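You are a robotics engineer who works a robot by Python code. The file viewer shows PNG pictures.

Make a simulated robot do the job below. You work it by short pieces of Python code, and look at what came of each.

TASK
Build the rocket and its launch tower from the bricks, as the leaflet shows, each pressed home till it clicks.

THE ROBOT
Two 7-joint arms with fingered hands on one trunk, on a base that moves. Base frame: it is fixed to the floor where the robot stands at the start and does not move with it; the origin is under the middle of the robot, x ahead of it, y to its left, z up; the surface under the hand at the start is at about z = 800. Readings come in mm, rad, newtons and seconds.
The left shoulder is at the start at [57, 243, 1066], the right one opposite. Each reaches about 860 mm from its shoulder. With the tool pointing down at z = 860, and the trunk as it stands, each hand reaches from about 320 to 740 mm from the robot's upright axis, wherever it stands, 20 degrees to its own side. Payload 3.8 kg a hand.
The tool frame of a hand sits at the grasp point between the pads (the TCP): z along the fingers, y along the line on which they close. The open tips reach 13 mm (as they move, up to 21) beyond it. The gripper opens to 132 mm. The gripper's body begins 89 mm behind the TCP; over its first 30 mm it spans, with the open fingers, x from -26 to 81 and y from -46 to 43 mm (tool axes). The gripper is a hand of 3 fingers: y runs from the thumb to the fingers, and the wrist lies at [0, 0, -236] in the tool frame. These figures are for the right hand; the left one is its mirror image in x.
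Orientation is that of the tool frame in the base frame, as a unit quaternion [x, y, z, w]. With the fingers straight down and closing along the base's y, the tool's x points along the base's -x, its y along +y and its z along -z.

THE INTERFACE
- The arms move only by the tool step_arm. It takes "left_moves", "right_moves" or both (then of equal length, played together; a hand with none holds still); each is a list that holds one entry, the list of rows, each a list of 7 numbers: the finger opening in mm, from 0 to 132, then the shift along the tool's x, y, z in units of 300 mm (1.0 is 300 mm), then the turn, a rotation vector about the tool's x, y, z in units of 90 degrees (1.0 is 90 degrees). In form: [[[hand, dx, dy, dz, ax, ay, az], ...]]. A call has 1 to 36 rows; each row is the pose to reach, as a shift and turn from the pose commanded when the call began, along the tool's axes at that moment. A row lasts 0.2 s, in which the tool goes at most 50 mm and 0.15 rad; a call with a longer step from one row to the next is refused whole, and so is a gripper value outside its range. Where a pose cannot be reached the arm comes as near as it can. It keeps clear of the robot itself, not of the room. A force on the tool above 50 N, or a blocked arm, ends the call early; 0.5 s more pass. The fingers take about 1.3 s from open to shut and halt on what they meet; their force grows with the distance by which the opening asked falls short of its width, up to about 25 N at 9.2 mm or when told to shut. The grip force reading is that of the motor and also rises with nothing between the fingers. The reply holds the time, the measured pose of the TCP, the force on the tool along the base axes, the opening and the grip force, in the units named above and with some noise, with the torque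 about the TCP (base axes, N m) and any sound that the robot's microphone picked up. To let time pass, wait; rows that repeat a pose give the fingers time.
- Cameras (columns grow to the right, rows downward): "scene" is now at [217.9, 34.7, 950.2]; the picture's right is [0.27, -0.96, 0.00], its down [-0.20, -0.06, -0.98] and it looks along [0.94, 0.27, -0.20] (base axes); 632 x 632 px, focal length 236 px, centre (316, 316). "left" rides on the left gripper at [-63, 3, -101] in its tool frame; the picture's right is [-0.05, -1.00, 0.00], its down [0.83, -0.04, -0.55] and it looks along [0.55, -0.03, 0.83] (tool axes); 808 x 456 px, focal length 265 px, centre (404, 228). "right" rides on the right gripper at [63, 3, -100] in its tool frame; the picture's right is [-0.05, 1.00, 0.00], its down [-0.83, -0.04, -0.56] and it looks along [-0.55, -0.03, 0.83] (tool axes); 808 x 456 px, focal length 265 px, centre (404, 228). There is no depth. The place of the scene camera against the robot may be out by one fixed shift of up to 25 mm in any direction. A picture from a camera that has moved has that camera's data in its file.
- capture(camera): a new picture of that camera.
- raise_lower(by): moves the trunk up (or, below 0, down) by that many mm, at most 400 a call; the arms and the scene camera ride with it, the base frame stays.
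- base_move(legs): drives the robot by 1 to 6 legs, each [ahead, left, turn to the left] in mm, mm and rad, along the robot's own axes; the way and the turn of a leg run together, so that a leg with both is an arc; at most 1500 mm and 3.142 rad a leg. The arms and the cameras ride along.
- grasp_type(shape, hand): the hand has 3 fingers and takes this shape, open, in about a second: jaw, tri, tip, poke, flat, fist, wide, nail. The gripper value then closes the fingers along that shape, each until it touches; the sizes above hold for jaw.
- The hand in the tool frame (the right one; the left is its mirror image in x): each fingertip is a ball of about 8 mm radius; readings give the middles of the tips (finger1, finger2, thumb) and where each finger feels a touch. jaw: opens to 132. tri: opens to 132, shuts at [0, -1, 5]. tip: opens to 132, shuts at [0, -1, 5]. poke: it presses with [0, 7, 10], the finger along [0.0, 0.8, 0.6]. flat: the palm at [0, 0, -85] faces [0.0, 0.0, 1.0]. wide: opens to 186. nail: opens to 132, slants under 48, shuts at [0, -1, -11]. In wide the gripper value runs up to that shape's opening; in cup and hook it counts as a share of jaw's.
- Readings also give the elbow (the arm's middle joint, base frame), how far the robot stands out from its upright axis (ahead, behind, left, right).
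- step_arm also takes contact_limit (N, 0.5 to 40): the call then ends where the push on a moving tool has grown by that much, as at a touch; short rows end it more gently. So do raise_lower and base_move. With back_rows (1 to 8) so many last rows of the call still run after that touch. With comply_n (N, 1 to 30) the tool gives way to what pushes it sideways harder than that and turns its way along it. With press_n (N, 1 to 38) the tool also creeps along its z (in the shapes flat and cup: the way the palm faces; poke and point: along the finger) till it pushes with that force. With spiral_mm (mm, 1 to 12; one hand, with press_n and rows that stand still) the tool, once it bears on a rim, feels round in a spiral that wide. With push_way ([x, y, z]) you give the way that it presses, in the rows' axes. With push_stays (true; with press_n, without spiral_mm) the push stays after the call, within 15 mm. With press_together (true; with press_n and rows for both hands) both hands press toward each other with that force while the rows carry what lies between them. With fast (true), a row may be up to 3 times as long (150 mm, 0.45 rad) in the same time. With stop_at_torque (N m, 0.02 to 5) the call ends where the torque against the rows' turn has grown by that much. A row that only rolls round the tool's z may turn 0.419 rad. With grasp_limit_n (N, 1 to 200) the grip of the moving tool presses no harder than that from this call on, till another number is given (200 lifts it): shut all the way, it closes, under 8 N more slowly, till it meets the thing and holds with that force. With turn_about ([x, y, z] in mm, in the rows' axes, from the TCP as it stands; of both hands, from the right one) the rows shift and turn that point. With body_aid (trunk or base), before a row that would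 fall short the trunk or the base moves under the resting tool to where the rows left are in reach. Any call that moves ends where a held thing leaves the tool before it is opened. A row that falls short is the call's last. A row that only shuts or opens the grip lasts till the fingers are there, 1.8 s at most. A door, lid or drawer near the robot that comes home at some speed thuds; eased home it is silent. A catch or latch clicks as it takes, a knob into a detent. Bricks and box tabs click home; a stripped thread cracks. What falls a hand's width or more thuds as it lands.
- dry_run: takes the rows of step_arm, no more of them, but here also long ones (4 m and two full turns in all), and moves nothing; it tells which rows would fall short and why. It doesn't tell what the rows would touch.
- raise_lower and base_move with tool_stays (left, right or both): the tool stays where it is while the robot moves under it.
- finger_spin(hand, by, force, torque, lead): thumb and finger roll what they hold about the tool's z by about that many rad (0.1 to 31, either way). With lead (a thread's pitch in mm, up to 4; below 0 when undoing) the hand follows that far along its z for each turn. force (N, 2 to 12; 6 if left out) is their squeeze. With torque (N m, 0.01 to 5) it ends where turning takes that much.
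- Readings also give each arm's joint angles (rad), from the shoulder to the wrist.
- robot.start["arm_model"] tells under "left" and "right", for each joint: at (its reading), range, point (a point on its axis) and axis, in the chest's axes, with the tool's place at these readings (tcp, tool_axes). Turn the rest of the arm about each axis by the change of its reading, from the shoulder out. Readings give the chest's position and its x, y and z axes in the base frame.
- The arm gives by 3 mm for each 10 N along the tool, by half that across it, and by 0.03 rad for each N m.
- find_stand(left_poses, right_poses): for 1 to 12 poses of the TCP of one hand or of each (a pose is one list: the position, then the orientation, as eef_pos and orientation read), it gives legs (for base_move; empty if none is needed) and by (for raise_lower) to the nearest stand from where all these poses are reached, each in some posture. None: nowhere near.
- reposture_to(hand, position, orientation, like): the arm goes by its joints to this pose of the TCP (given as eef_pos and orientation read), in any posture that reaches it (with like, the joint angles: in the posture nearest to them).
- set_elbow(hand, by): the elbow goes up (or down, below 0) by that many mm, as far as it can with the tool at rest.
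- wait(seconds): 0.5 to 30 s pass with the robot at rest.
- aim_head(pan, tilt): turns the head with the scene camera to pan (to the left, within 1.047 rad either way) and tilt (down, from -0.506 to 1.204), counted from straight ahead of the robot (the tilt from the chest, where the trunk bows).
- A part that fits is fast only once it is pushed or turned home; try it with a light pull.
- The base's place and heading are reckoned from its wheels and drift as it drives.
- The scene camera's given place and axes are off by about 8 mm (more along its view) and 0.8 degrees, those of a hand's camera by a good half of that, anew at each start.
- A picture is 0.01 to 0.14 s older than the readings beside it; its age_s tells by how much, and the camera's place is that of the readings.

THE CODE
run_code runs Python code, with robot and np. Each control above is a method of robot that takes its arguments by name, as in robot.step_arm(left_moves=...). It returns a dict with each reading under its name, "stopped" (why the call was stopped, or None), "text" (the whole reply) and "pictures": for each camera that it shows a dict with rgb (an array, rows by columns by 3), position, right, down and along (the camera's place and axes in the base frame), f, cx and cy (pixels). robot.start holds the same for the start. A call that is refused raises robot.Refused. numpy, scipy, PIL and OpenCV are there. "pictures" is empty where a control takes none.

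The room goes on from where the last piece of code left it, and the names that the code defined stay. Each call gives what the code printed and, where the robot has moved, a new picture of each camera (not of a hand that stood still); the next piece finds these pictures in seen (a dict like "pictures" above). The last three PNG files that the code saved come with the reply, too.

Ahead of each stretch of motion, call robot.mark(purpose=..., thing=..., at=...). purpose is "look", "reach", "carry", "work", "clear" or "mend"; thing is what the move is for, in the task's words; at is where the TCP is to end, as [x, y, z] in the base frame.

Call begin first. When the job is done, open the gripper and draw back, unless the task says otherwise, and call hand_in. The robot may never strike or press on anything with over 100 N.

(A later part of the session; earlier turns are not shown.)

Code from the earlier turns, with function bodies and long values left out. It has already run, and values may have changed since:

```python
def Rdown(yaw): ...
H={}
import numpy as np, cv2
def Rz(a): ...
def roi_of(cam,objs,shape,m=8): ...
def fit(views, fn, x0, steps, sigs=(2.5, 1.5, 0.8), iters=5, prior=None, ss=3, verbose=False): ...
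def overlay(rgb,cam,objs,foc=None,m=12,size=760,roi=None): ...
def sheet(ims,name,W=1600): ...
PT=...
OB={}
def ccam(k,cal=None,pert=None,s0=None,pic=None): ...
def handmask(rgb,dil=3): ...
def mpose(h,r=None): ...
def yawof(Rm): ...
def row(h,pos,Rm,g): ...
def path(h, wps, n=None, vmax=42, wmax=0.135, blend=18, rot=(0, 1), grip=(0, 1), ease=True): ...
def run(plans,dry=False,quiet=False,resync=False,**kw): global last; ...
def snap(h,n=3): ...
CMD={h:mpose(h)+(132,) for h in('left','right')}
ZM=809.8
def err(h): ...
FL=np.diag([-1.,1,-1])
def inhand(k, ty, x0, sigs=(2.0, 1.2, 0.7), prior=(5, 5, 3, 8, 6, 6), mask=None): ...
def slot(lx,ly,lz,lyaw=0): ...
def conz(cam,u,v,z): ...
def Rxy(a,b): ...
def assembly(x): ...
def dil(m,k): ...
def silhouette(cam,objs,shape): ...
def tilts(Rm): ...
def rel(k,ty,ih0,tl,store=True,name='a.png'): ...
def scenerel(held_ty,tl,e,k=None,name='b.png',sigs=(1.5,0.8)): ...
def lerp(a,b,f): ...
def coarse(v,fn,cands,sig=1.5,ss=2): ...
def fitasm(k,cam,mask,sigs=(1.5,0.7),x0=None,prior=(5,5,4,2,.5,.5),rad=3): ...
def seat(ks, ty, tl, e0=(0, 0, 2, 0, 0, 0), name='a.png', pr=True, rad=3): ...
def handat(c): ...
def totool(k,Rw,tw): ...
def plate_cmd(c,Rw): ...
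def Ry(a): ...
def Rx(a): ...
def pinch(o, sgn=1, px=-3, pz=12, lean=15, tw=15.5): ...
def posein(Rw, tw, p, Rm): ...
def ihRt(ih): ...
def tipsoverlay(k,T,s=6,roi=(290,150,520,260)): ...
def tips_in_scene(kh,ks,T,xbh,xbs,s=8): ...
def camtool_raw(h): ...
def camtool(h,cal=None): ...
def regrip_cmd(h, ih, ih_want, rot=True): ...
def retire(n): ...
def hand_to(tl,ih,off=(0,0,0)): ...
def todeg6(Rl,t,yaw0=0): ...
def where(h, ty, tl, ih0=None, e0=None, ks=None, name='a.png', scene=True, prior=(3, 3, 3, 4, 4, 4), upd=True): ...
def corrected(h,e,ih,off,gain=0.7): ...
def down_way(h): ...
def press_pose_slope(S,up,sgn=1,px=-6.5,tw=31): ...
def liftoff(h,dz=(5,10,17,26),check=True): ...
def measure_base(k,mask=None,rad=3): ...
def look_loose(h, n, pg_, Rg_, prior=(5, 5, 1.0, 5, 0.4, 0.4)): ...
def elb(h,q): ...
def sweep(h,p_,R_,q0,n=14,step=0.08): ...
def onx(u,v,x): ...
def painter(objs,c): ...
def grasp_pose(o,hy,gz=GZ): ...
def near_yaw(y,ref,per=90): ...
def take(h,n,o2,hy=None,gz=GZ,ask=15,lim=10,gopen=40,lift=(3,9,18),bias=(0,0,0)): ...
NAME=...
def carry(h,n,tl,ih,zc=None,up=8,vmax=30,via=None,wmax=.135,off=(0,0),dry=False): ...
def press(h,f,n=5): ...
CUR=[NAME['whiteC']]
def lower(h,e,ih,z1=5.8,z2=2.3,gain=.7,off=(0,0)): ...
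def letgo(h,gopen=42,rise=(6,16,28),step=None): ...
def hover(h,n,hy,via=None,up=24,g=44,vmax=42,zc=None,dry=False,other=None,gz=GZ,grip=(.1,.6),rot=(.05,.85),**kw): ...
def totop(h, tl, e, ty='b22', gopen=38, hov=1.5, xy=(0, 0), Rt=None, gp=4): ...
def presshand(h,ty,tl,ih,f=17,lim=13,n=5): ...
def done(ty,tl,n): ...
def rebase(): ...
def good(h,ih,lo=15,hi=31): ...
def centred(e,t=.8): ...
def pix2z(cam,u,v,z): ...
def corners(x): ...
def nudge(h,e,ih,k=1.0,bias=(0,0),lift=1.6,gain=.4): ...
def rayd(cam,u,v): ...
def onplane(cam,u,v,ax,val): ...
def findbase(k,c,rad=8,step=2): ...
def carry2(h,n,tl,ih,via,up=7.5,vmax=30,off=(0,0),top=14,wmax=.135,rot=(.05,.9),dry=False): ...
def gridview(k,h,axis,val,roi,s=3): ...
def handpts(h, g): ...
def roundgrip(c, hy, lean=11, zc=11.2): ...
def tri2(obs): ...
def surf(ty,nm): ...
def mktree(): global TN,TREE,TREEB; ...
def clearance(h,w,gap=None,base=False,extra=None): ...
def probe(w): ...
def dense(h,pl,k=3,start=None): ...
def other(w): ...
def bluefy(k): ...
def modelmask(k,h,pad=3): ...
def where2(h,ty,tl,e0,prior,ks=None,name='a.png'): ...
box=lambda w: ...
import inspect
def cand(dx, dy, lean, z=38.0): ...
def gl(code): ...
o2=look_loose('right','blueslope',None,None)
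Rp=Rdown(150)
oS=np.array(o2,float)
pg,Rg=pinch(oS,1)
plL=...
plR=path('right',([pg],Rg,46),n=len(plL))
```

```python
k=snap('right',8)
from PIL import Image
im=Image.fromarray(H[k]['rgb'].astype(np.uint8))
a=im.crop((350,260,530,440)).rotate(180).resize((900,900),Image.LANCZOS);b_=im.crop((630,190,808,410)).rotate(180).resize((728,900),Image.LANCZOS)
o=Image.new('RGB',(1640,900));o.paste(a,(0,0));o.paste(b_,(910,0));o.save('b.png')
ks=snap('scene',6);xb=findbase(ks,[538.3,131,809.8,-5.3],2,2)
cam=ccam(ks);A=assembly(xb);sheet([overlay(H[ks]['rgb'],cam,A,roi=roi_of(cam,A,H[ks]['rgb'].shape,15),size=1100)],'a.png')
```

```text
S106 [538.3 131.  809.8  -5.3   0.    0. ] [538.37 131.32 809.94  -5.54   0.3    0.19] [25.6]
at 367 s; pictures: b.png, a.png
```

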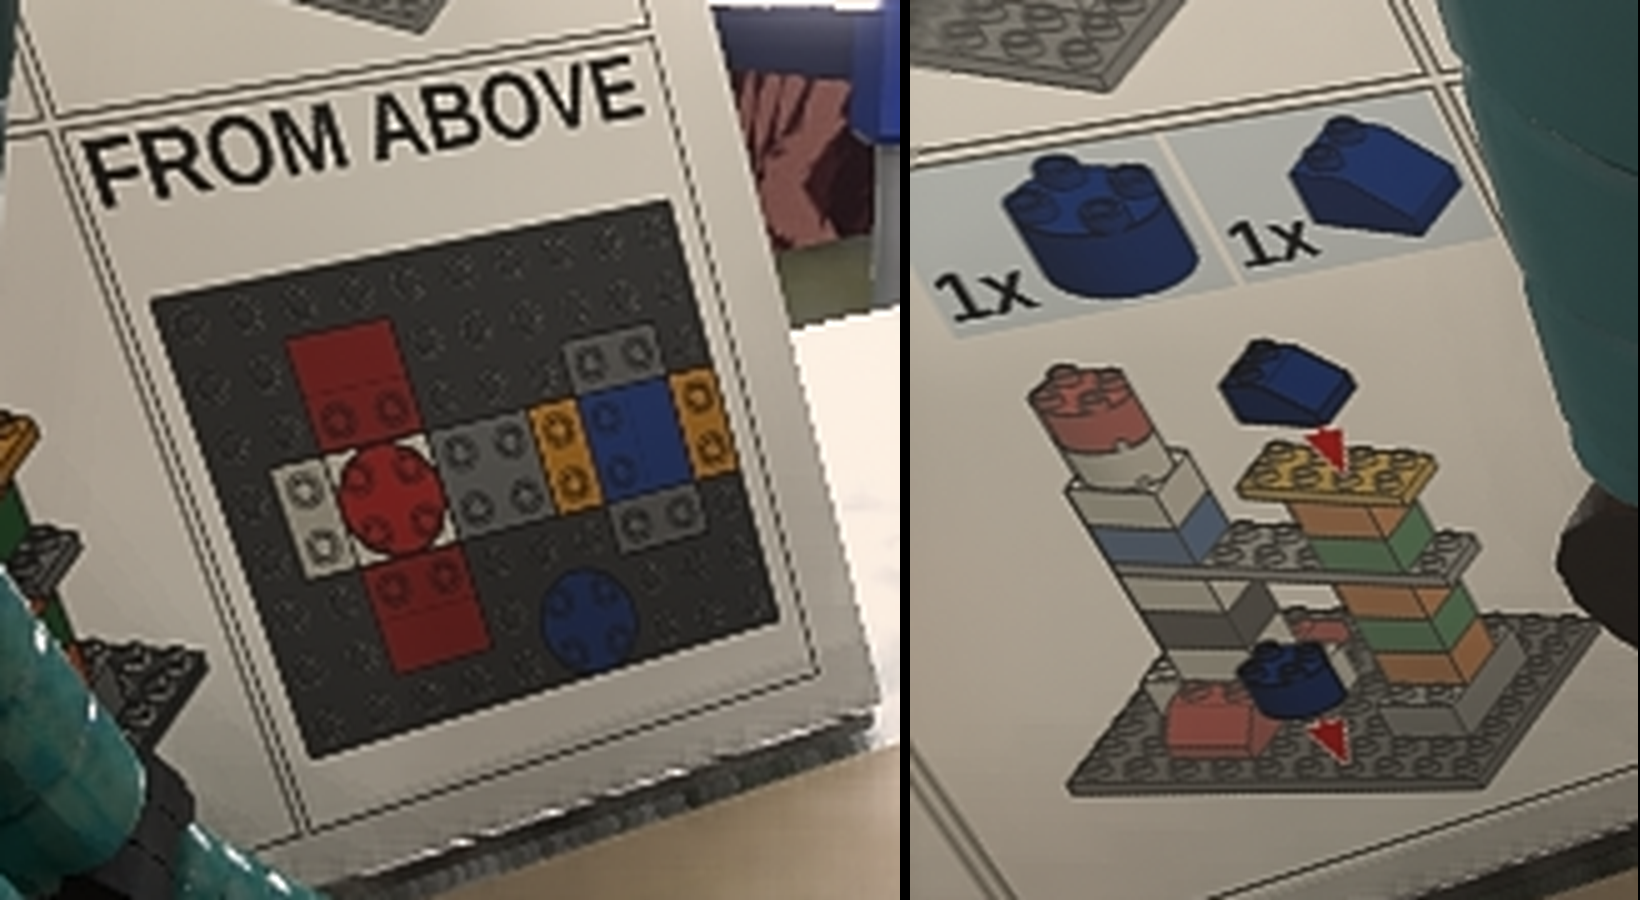

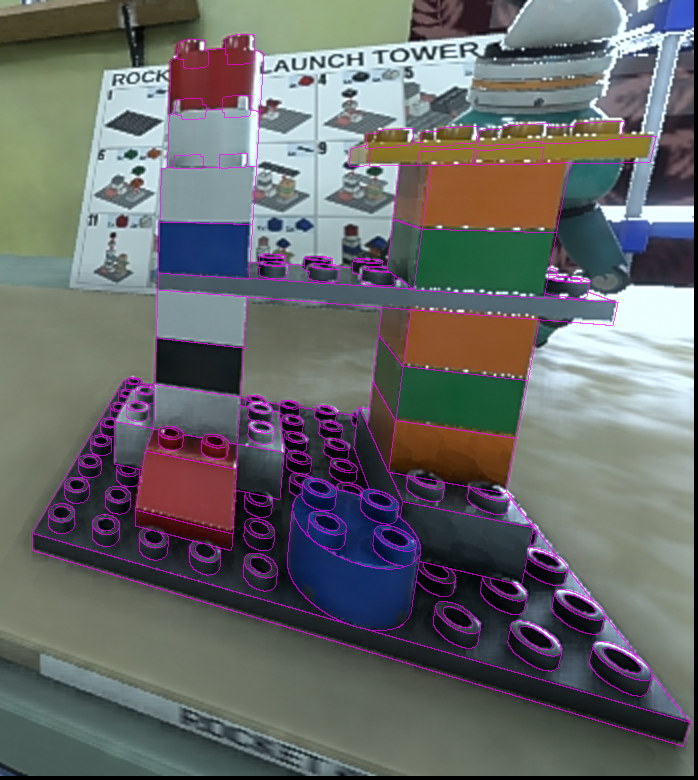

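```python
OB['base']['x'][[0,1,3]]=xb[[0,1,3]];mktree()
r=run({'right':[(pg,Rg,30),(pg,Rg,16),(pg,Rg,16)]},grasp_limit_n=8)
print(r['right_fingertips'],r['right_touch'] if 'right_touch' in r else None)
```

```text
t=369.0 | R [755.6 -34.6 827. ] yaw -27.4 tilt [14.6 -3.1] F [0.7 0.1 1.1] gap 21.9 gf 6.9
    {'left_mean force': [0.01, 0.02, 0.18], 'right_mean force': [-0.08, -0.17, -0.04], 'right_touch': [[10.2, 17.0, 6.4], None, [2.4, -14.1, 5.6]], "right joints allow a turn about the tool's z of": [3.316, -2.967]}
[[10.9, 23.1, 6.4], [-11.6, 17.3, 5.3], [-0.6, -21.4, 5.1]] [[10.2, 17.0, 6.4], None, [2.4, -14.1, 5.6]]
at 369 s; pictures: scene, right
```

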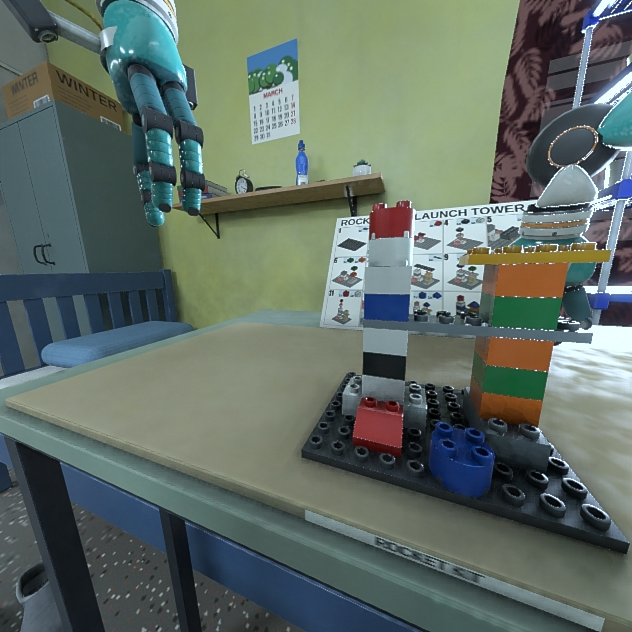

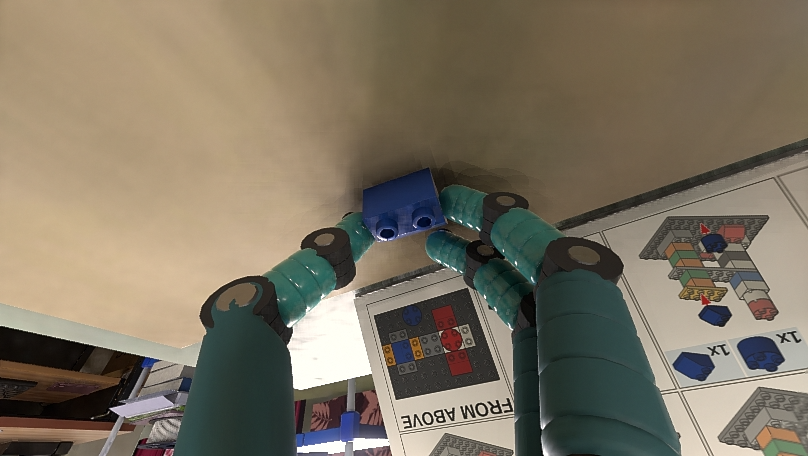

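```python
retire('blueslope')
robot.mark(purpose='carry',thing=CUR[0],at=(pg+[0,0,18]).tolist())
r=run({'right':[(pg+[0,0,z],Rg,16) for z in (3,9,18)]});print(r['right_fingertips'])
k=snap('right');ih0=posein(Rz(oS[3]),oS[:3],pg,Rg)
IH,sd,rs,sc=inhand(k,'slope',ih0,sigs=(2.5,1.5,.7),prior=(2,2,1.5,6,4,4));print('ih0',ih0,'\ninhand',IH,sd,rs)
sheet([overlay(H[k]['rgb'],*sc[:2],m=40,size=800)],'a.png')
```

```text
t=369.9 | R [754.3 -35.1 844.9] yaw -27.3 tilt [14.7 -3.2] F [ 0.2  0.6 -0.4] gap 21.6 gf 8.0
    {'right_touch': [[9.8, 17.8, 6.1], [-7.2, 8.9, 12.9], [1.9, -13.3, 4.8]], "right joints allow a turn about the tool's z of": [3.316, -2.967]}
[[10.9, 23.1, 6.4], [-11.8, 11.1, 3.4], [-0.3, -18.8, 4.5]]
ih0 [ -6.2   -0.56 -17.07  15.5   -4.01  14.45] 
inhand [ -7.02   1.87 -17.04  16.88  -7.03  15.28] [0.11 0.09 0.17 0.23 0.19 0.21] [21.4]
at 370 s; pictures: scene, right, a.png
```

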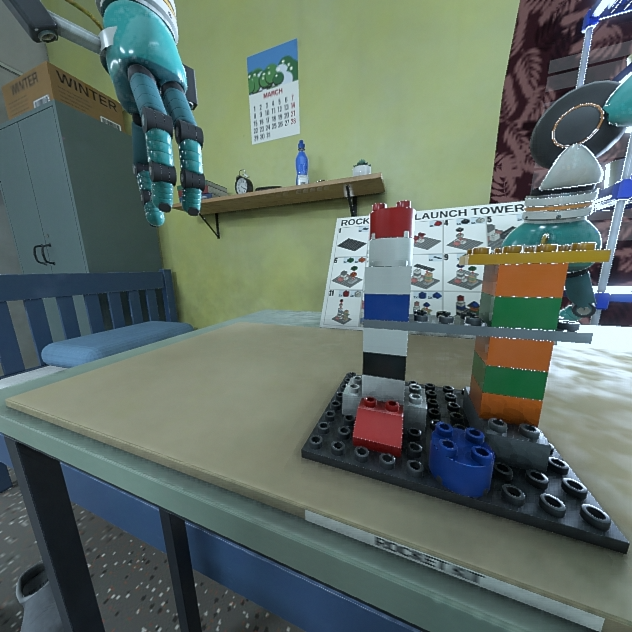

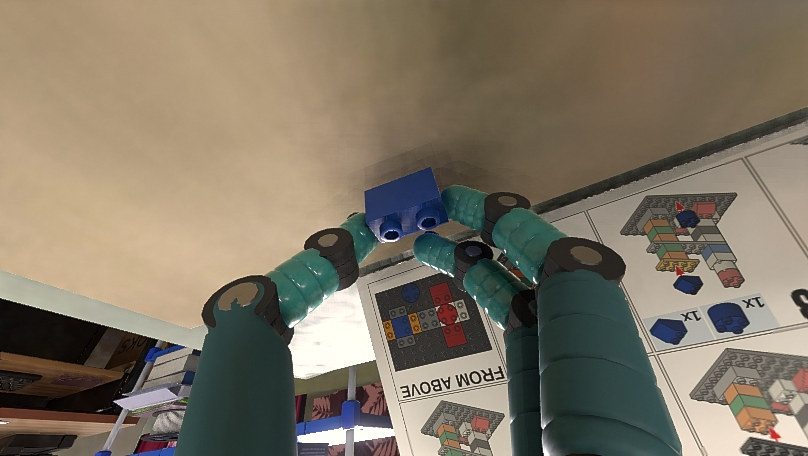

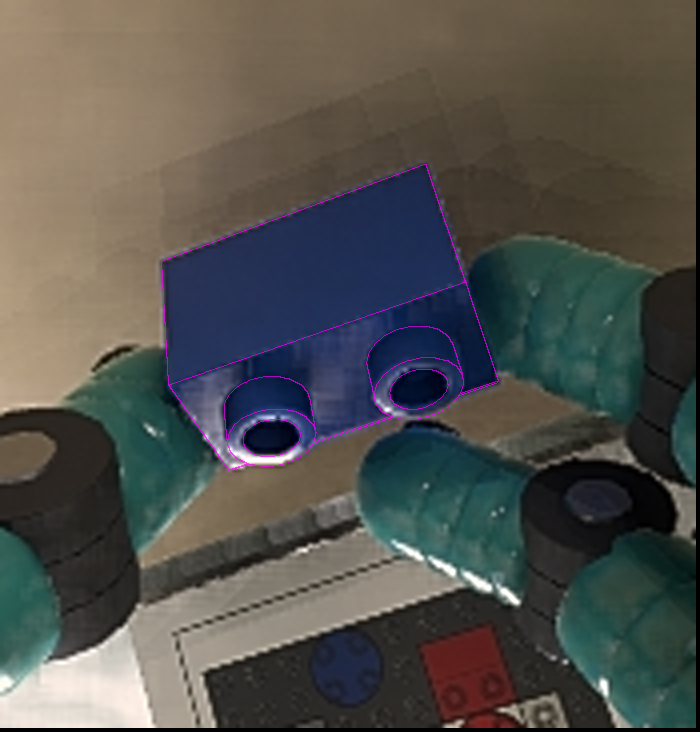

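```python
TL=[0,-48,134.4,-90]
pT,RT=hand_to(TL,IH,(0,0,7.5));print(pT,yawof(RT),RT[:,2])
via=[np.array([735,-28,900.]),np.array([610,45,990.])]
pl=path('right',(via+[pT+[0,0,14]],RT,16),vmax=30,wmax=.135,blend=12,rot=(.05,.9))
Rb_,tb_=ihRt(IH)
cor=np.array([[x,y,z] for x in(-16,16) for y in (-16,16) for z in (0,19)],float)
ex=np.c_[(cor@Rb_.T+tb_)@FL,np.zeros(8)]
for w in pl: print(w[0].round(0),round(yawof(w[1])),clearance('right',w,gap=26),clearance('right',w,gap=26,extra=ex)[:2])
print(clearance('right',hand_to(TL,IH,(0,0,0))+(26,),gap=26))
print(robot.dry_run(right_moves=[[row('right',*w) for w in pl+[(pT,RT,16)]]])['text'][:500])
```

```text
[529.13  82.93 969.62] -111.47616822620964 [ 0.01 -0.29 -0.96]
[750. -33. 860.] -27 (100.8, 'yellow', [86, -9, -130, 4]) (100.8, 'yellow')
[742. -30. 880.] -34 (98.6, 'yellow', [86, -9, -130, 4]) (98.6, 'yellow')
[732. -26. 901.] -42 (102.1, 'yellow', [86, -9, -130, 4]) (102.1, 'yellow')
[714. -16. 915.] -49 (101.4, 'yellow', [86, -9, -130, 4]) (101.4, 'yellow')
[696.  -5. 928.] -57 (98.9, 'redround', [86, -9, -130, 4]) (98.9, 'redround')
[678.   5. 941.] -64 (90.1, 'yellow', [3, -47, -45, 12]) (90.1, 'yellow')
[660.  16. 954.] -72 (73.1, 'yellow', [3, -47, -45, 12]) (73.1, 'yellow')
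[642.  26. 967.] -80 (63.5, 'yellow', [3, -43, -38, 11]) (63.5, 'yellow')
[624.  37. 980.] -87 (57.2, 'yellow', [2, -25, -6, 8]) (57.2, 'yellow')
[605.  47. 989.] -95 (45.7, 'yellow', [0, -22, 4, 8]) (45.7, 'yellow')
[583.  58. 988.] -103 (29.7, 'yellow', [0, -22, 4, 8]) (29.7, 'yellow')
[561.  68. 986.] -110 (23.1, 'yellow', [0, -22, 4, 8]) (20.1, 'yellow')
[540.  78. 984.] -111 (21.8, 'yellow', [0, -22, 4, 8]) (17.9, 'yellow')
[529.  83. 984.] -111 (22.4, 'yellow', [12, 20, 5, 8]) (18.3, 'yellow')
(2.8, 'yellow', [12, 20, 5, 8])
every row is in reach
right fingertips at the last pose, as now bent (base frame): [[555.0, 83.0, 963.0], [535.0, 67.0, 971.0], [512.0, 88.0, 963.0]]
at 370 s; pictures: scene
```

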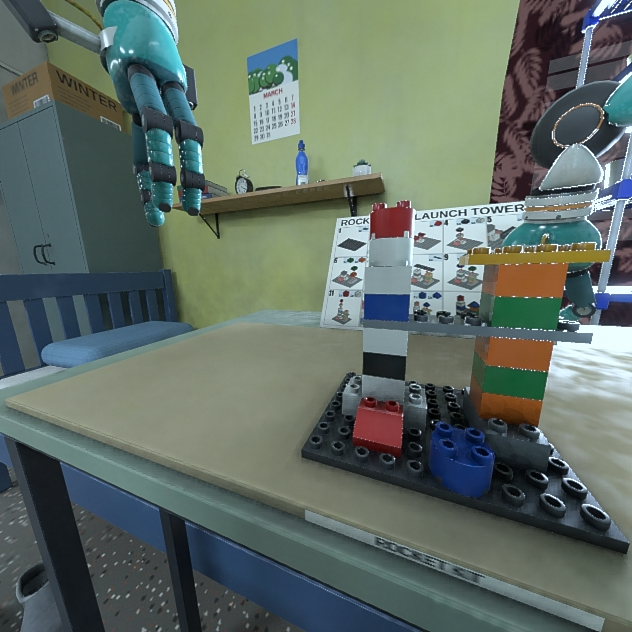

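```python
r=carry2('right','blueslope',TL,IH,via,up=7.5,vmax=32,top=14)
out=where('right','slope',TL,ih0=IH,upd=False);print(out)
```

```text
t=373.7 | R [528.2  82.3 969.4] yaw -111.4 tilt [  0.4 -16.5] F [ 0.4 -0.7  0.4] gap 21.4 gf 8.2
    {'right_touch': [[10.0, 18.2, 6.1], None, [2.3, -13.2, 4.1]], "right joints allow a turn about the tool's z of": [1.222, -5.061]}
   R74 base [540.39 131.86 809.91  -5.74   0.12   0.22] [21.5]
   S107 base [538.18 131.36 810.06  -5.52   0.23   0.19] [28.]
  start [-0.98  1.36  8.98  1.89  0.1  -1.01] 
brick-seat [-2.04 -0.12  7.85 -0.07 -0.37  0.16] +- [0.08 0.08 0.07 0.19 0.08 0.14] [19.1 28.5]
  inhand [ -7.34   1.87 -16.66  16.64  -7.09  15.  ]
(array([-2.04, -0.12,  7.85, -0.07, -0.37,  0.16]), array([ -7.34,   1.87, -16.66,  16.64,  -7.09,  15.  ]))
at 374 s; pictures: scene, right, a.png
```

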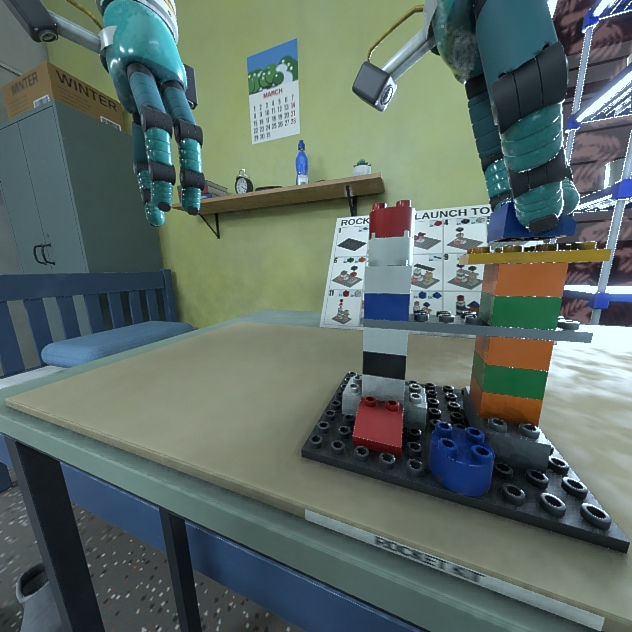

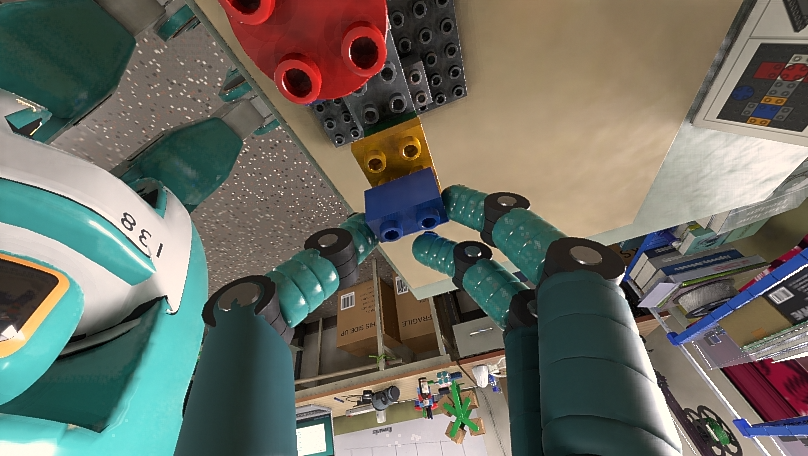

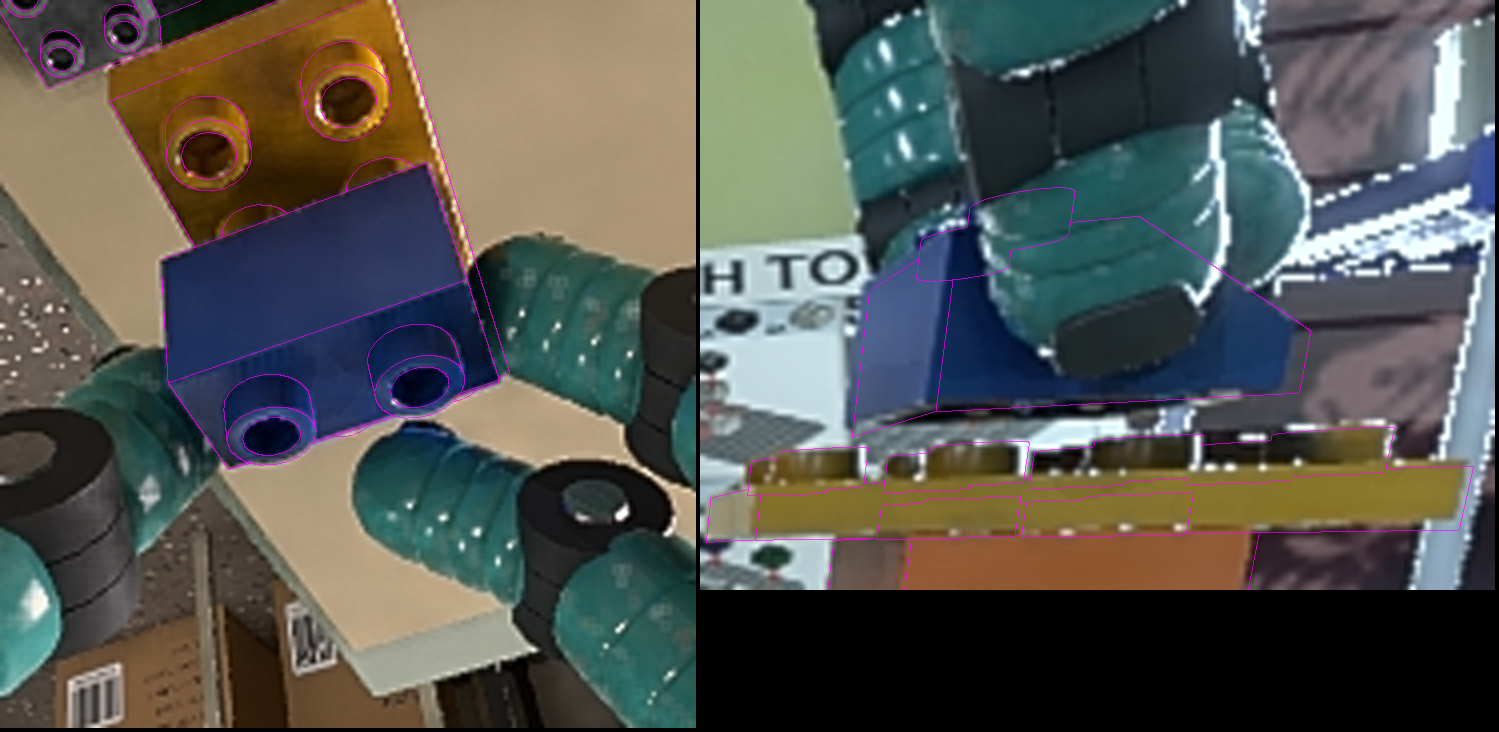

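```python
e,IH=out
r=lower('right',e,IH,z1=5.8,z2=2.6,gain=.7,off=(0,-0.1))
e,IH2=where('right','slope',TL,ih0=IH,upd=False)
```

```text
t=374.4 | R [530.3  84.3 965.5] yaw -111.4 tilt [  1.1 -16.5] F [-0.8  0.5  4.8] gap 21.6 gf 7.9
    {'right_touch': [[11.5, 17.2, 4.6], [-7.0, 8.3, 11.8], [1.8, -14.0, 3.9]], "right joints allow a turn about the tool's z of": [1.222, -5.061]}
   R75 base [539.35 132.7  809.79  -5.67   0.21   0.16] [21.9]
   S108 base [538.25 131.43 810.    -5.47   0.28   0.22] [27.2]
  start [ 0.4   0.37  3.75  0.08 -0.2   0.37] 
brick-seat [ 0.5   0.33  4.03  0.37 -0.77  0.22] +- [0.07 0.06 0.07 0.19 0.12 0.14] [21.8 35.9]
  inhand [ -7.53   1.82 -16.35  17.13  -7.53  14.31]
at 374 s; pictures: scene, right, a.png
```

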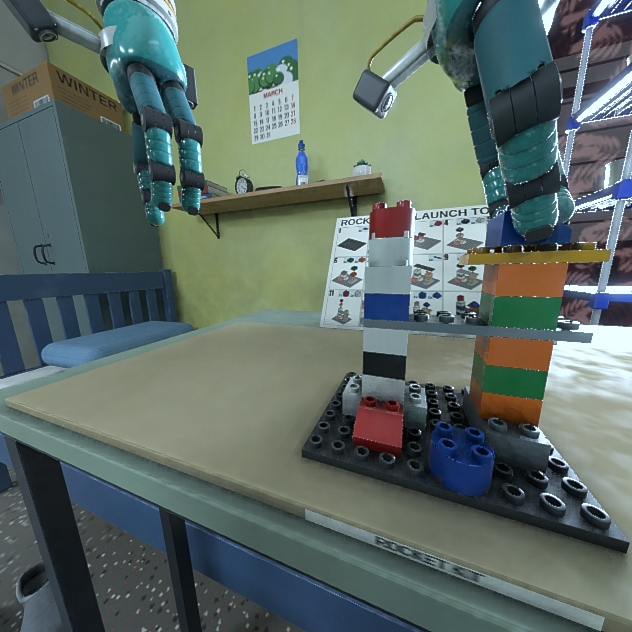

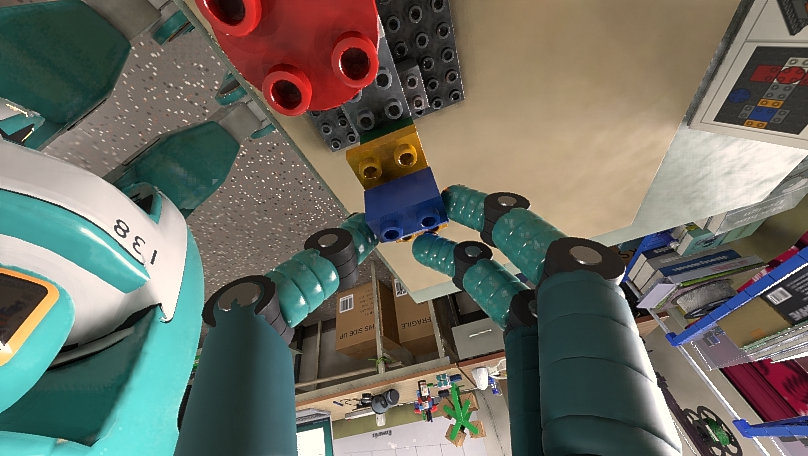

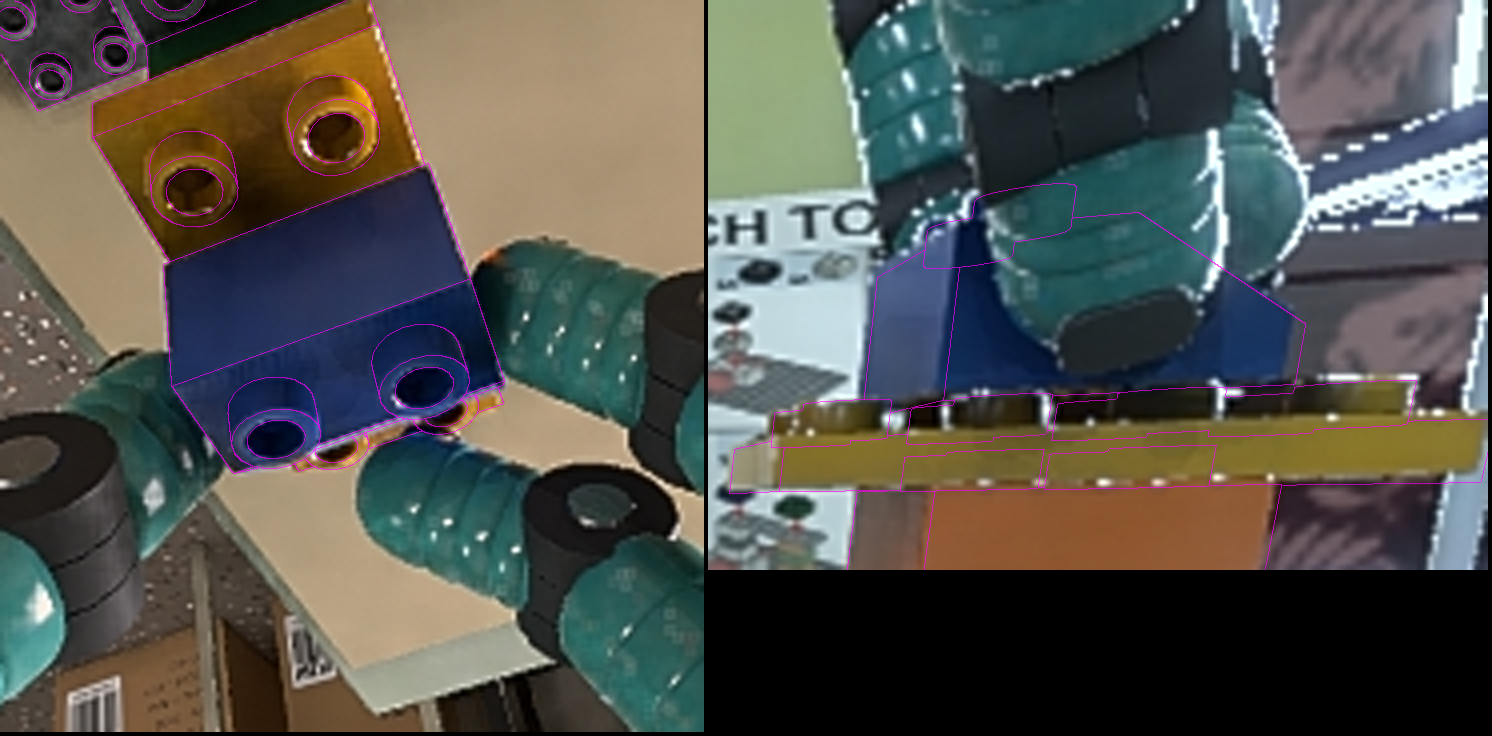

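```python
ee=e.copy();ee[1]+=0.25
r=nudge('right',ee,IH2)
e,IH3=where('right','slope',TL,ih0=IH2,upd=False)
```

```text
t=375.0 | R [530.4  84.  965.4] yaw -111.6 tilt [  0.8 -16. ] F [-0.1 -1.1  5.5] gap 21.7 gf 8.1
    {'right_touch': [[10.4, 18.8, 5.5], [-7.3, 8.0, 12.1], [1.7, -13.0, 4.0]], "right joints allow a turn about the tool's z of": [1.222, -5.061]}
   R76 base [540.13 132.98 810.17  -5.71   0.17   0.12] [22.2]
   S109 base [538.24 131.35 809.98  -5.48   0.29   0.18] [27.]
  start [ 0.32  0.09  3.49 -0.59  0.19  0.89] 
brick-seat [ 0.45 -0.01  3.87 -0.35 -0.65  0.73] +- [0.07 0.07 0.07 0.17 0.12 0.13] [21.4 34.2]
  inhand [ -7.36   1.67 -16.42  16.44  -7.79  13.94]
at 375 s; pictures: scene, a.png
```

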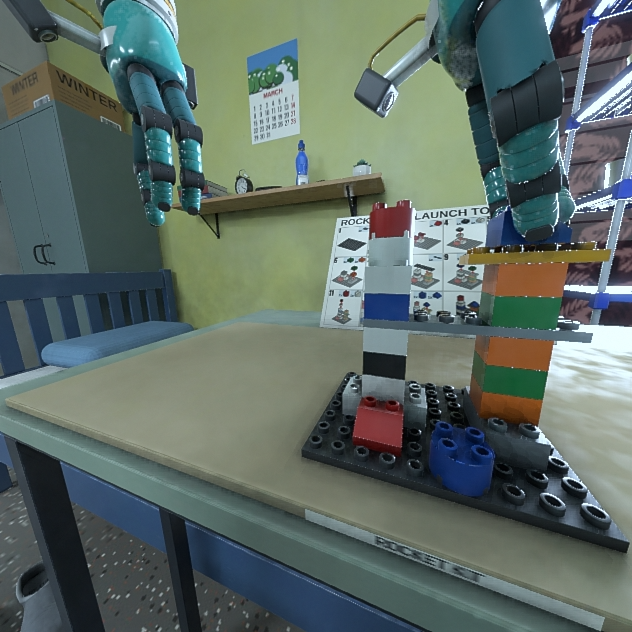

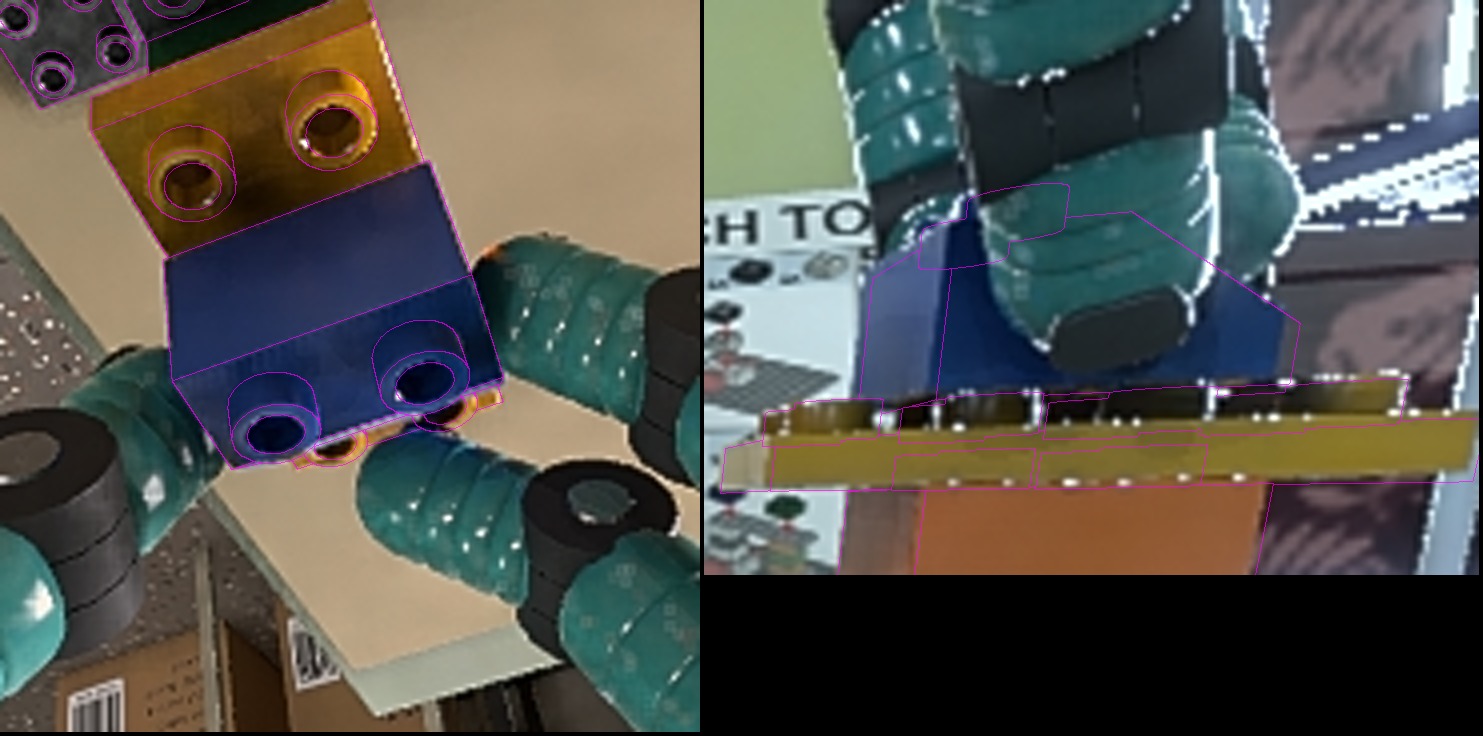

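```python
def relfit(h,e0,name='a.png'):
    k=snap(h,8);cam=ccam(k);rgb=H[k]['rgb'];hm=handmask(rgb,2);b=OB['base']['x']
    xb=np.r_[b[:3]+[1.8,1.6,0],b[3],0,0]
    def fn(x):
        RB=Rz(xb[3]+x[3])@Rxy(x[4],x[5]);ty=xb[:3]+Rz(xb[3])@(np.array([0,-48,128.])+x[:3])
        Y=(PT['p24'],RB@Rz(-90),ty);Sl=(PT['slope'],RB@Rxy(x[10],x[11])@Rz(-90+x[9]),ty+RB@(np.array([0,0,6.4])+x[6:9]))
        return [(cam,[Y,Sl],[0,1])]
    x0=np.r_[0,0,0,0,0,0,e0]
    x,sd,rs,_=fit([dict(rgb=rgb,mask=dil(hm,2))],fn,x0,[.2,.2,.2,.6,.6,.6]*2,sigs=(2,1.2,.7),prior=[3,3,1,2,.3,.3,2,2,1,2,1.5,1.5],ss=4)
    c,o,f=fn(x)[0];sheet([overlay(np.clip(rgb*1.3,0,255).astype(np.uint8),c,o,roi=roi_of(c,o,rgb.shape,15),size=1000)],name)
    print(x[:6],'\nrel',x[6:],'+-',sd[6:],rs);return x[6:]
er=relfit('right',e)
```

```text
[-0.3  -0.45 -0.23 -0.4  -0.49  0.45] 
rel [ 0.85 -0.1   4.35  0.06 -0.19  0.4 ] +- [0.13 0.15 0.18 0.29 0.21 0.28] [27.1]
at 375 s; pictures: a.png
```

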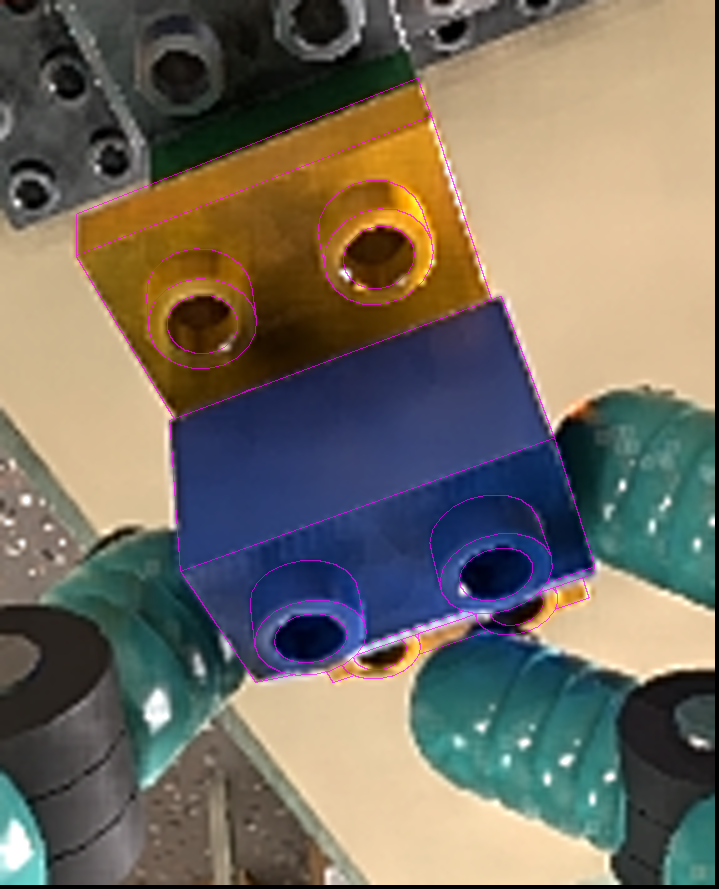

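```python
p0,R0,g=CMD['right'];B=Rz(OB['base']['x'][3]);dxy=B@np.array([-0.9,-0.1,0])
robot.mark(purpose='carry',thing=CUR[0],at=(p0+dxy).tolist())
r=run({'right':[(p0+[0,0,2.8],R0,g),(p0+dxy+[0,0,2.8],R0,g),(p0+dxy+[0,0,1.2],R0,g),(p0+dxy+[0,0,-0.2],R0,g)]})
er=relfit('right',np.array([0,0,3.8,0,0,0.]),'b.png')
e,IH3=where('right','slope',TL,ih0=IH2,upd=False)
```

```text
t=376.2 | R [529.6  80.3 963.9] yaw -111.6 tilt [  0.8 -16. ] F [ 0.2 -1.3  3.7] gap 21.6 gf 8.2
    {'right_touch': [[10.1, 17.0, 5.0], [-7.2, 8.2, 12.7], [2.0, -13.3, 4.1]], "right joints allow a turn about the tool's z of": [1.222, -5.061]}
[-1.64  2.61 -1.95 -2.36  0.79 -0.82] 
rel [ 0.92 -5.23  4.07  1.53 -0.43  0.48] +- [0.15 0.16 0.25 0.34 0.29 0.33] [27.2]
   R79 base [539.2  131.57 809.43  -5.73   0.26   0.21] [21.4]
   S110 base [538.32 130.81 809.91  -5.43   0.25   0.18] [27.]
  start [-0.82 -0.67  2.68 -1.21  0.2  -0.36] 
brick-seat [-0.38 -0.04  3.9  -0.91 -0.93 -0.86] +- [0.08 0.07 0.07 0.21 0.13 0.16] [23.9 27.4]
  inhand [ -7.6    1.75 -15.44  15.86  -6.18  14.09]
at 376 s; pictures: scene, b.png, a.png
```

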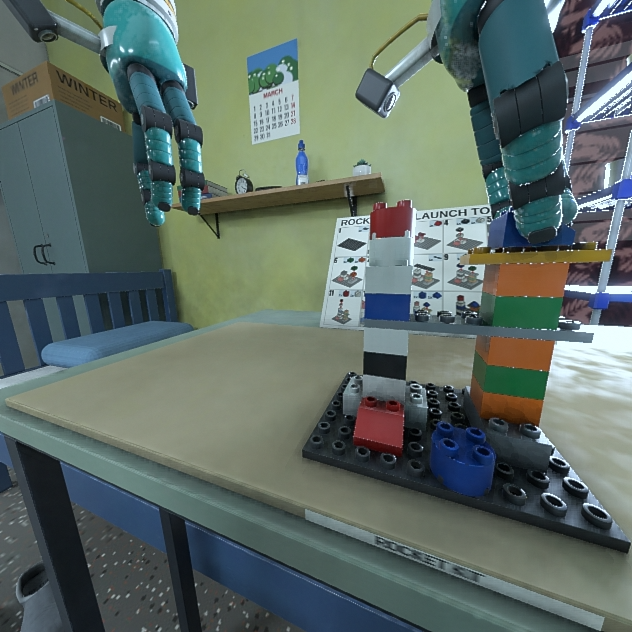

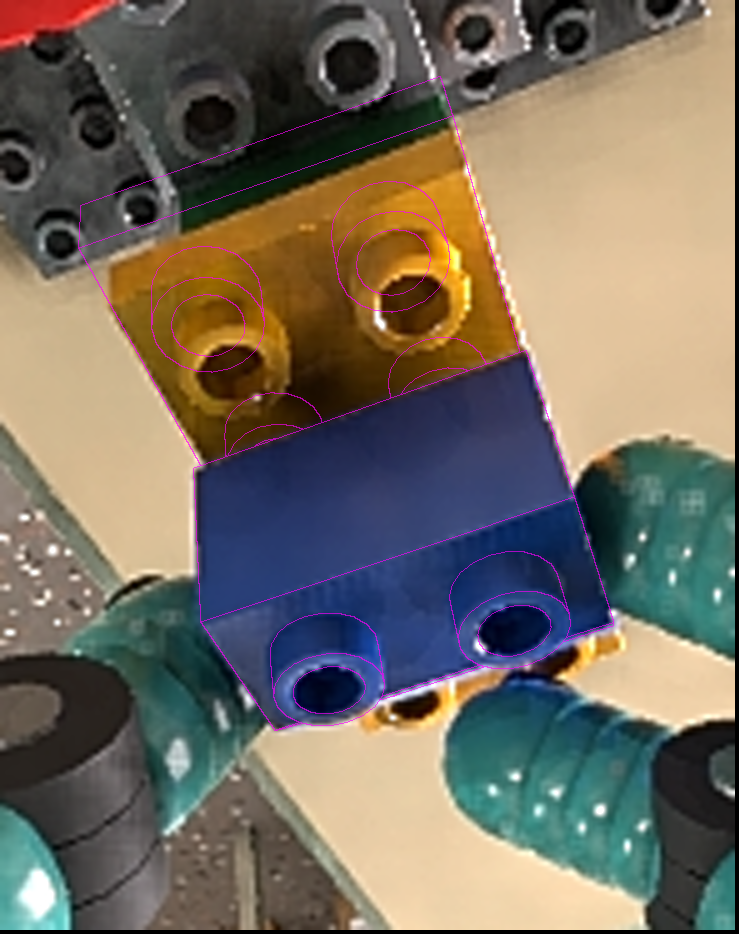

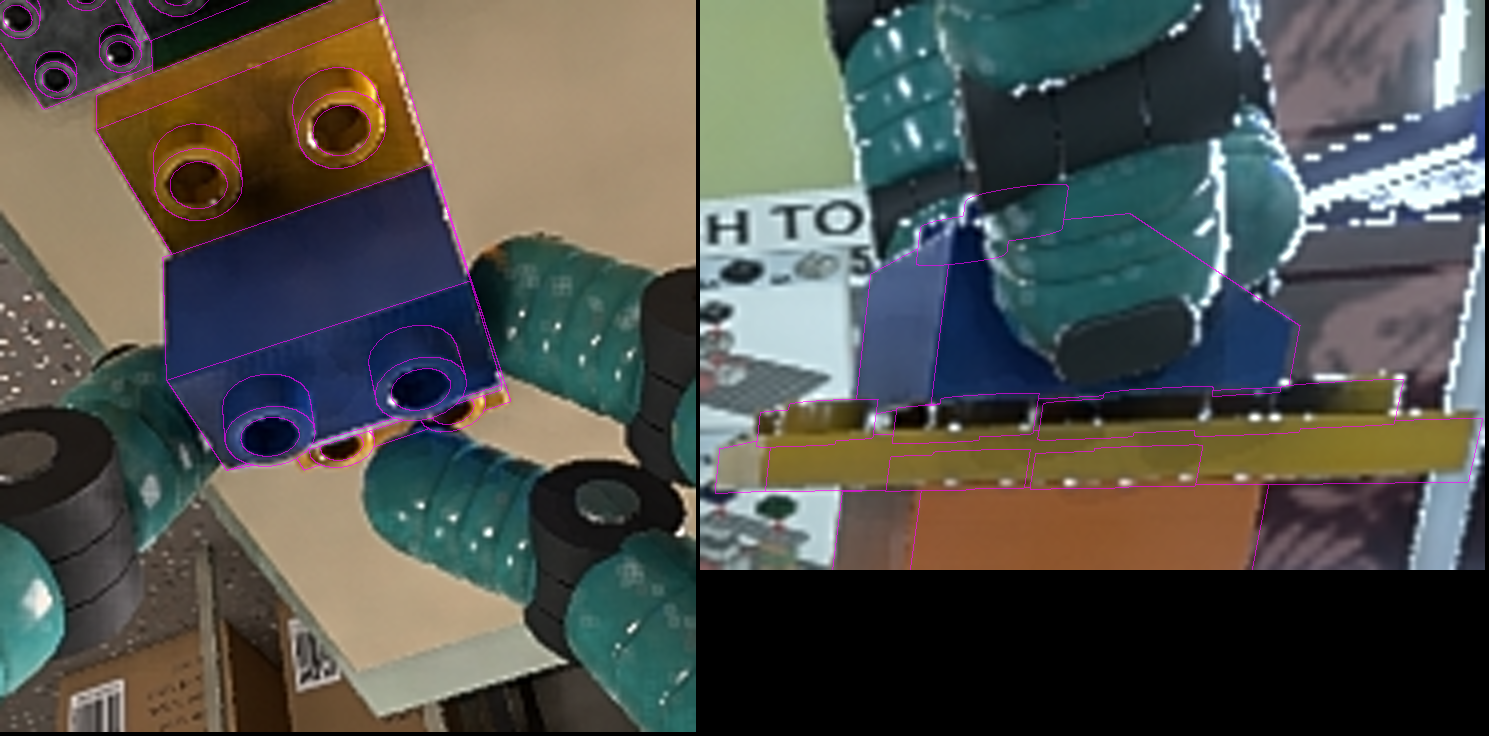

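```python
def relfit(h,e0,name='a.png'):
    k=snap(h,8);cam=ccam(k);rgb=H[k]['rgb'];hm=handmask(rgb,2);b=OB['base']['x']
    g=(PT['slope'],Rz(b[3]-90),b[:3]+Rz(b[3])@(np.array(TL[:3])+e0[:3]))
    m=dil(hm,5)|modelmask(k,h)|dil(silhouette(cam,[g],rgb.shape),6)
    xb,sd,rs=fitasm(k,cam,m,rad=2);A=assembly(xb);RB0,t0=A[0][1],A[0][2]
    def fn(x):
        RB=RB0@Rz(x[3])@Rxy(x[4],x[5]);ty=t0+RB0@(np.array([0,-48,128.])+x[:3])
        Y=(PT['p24'],RB@Rz(-90),ty);Sl=(PT['slope'],RB@Rxy(x[10],x[11])@Rz(-90+x[9]),ty+RB@(np.array([0,0,6.4])+x[6:9]))
        return [(cam,[Y,Sl],[0,1])]
    x0=np.r_[0,0,0,0,0,0,e0]
    x,sd,rs,_=fit([dict(rgb=rgb,mask=dil(hm,2))],fn,x0,[.2,.2,.2,.6,.6,.6]*2,sigs=(1.5,1.0,.7),prior=[1,1,.5,1,.2,.2,2,2,1,2,1.5,1.5],ss=4)
    c,o,f=fn(x)[0];sheet([overlay(np.clip(rgb*1.3,0,255).astype(np.uint8),c,o,roi=roi_of(c,o,rgb.shape,15),size=1000)],name)
    print(xb,x[:6],'\nrel',x[6:],'+-',sd[6:],rs);return x[6:]
er=relfit('right',e)
print(mpose('right')[0],CMD['right'][0])
```

```text
[539.18 131.57 809.42  -5.72   0.26   0.22] [-0.35 -0.13 -0.44 -0.14 -0.4   0.2 ] 
rel [-0.15 -0.52  3.8  -0.16 -0.45 -0.99] +- [0.11 0.15 0.18 0.26 0.21 0.23] [27.4]
[529.6  80.3 963.9] [529.61  82.07 964.14]
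at 376 s; pictures: a.png
```

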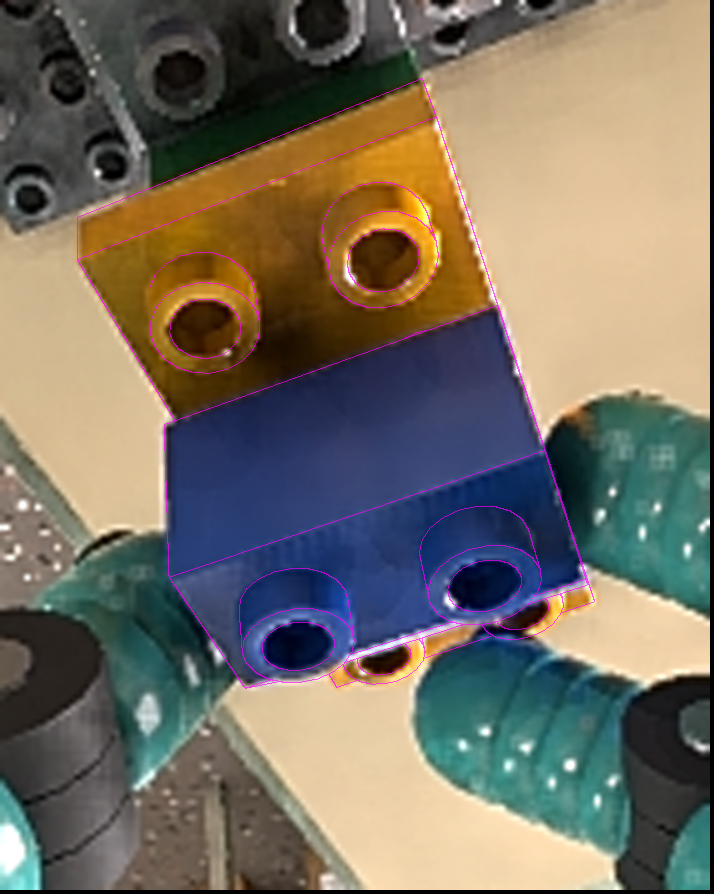

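```python
e,IH4=presshand('right','slope',TL,IH3,f=16,lim=13,n=5)
```

```text
t=377.5 | R [528.7  81.4 961. ] yaw -111.6 tilt [  1.  -16.1] F [ 0.9 -1.1 15.3] gap 22.6 gf 12.9
    {'left_mean force': [0.08, -0.27, 0.04], 'right_mean force': [-0.19, -2.03, 10.82], 'right_touch': [[10.1, 17.7, 4.8], [-6.7, 7.0, 11.1], [2.2, -13.2, 4.2]], "right joints allow a turn about the tool's z of": [1.222, -5.061]}
sync right shift [ 1.01 -0.06 -6.07] [ 1.6  0.9 -5.3] | meas-cmd [-1.01  0.06  6.07] [-1.6 -0.9  5.3]
   R81 base [539.54 131.29 810.    -5.55   0.18   0.11] [21.9]
   S111 base [538.41 130.9  809.98  -5.41   0.26   0.12] [27.]
  start [-0.2  -0.37 -0.03  0.31  0.92 -0.43] 
brick-seat [-0.28  0.22  0.98 -0.59  0.    0.06] +- [0.08 0.06 0.06 0.18 0.12 0.15] [22.6 21.7]
  inhand [ -8.11   2.02 -14.17  16.41  -7.51  14.83]
at 378 s; pictures: scene, right, a.png
```

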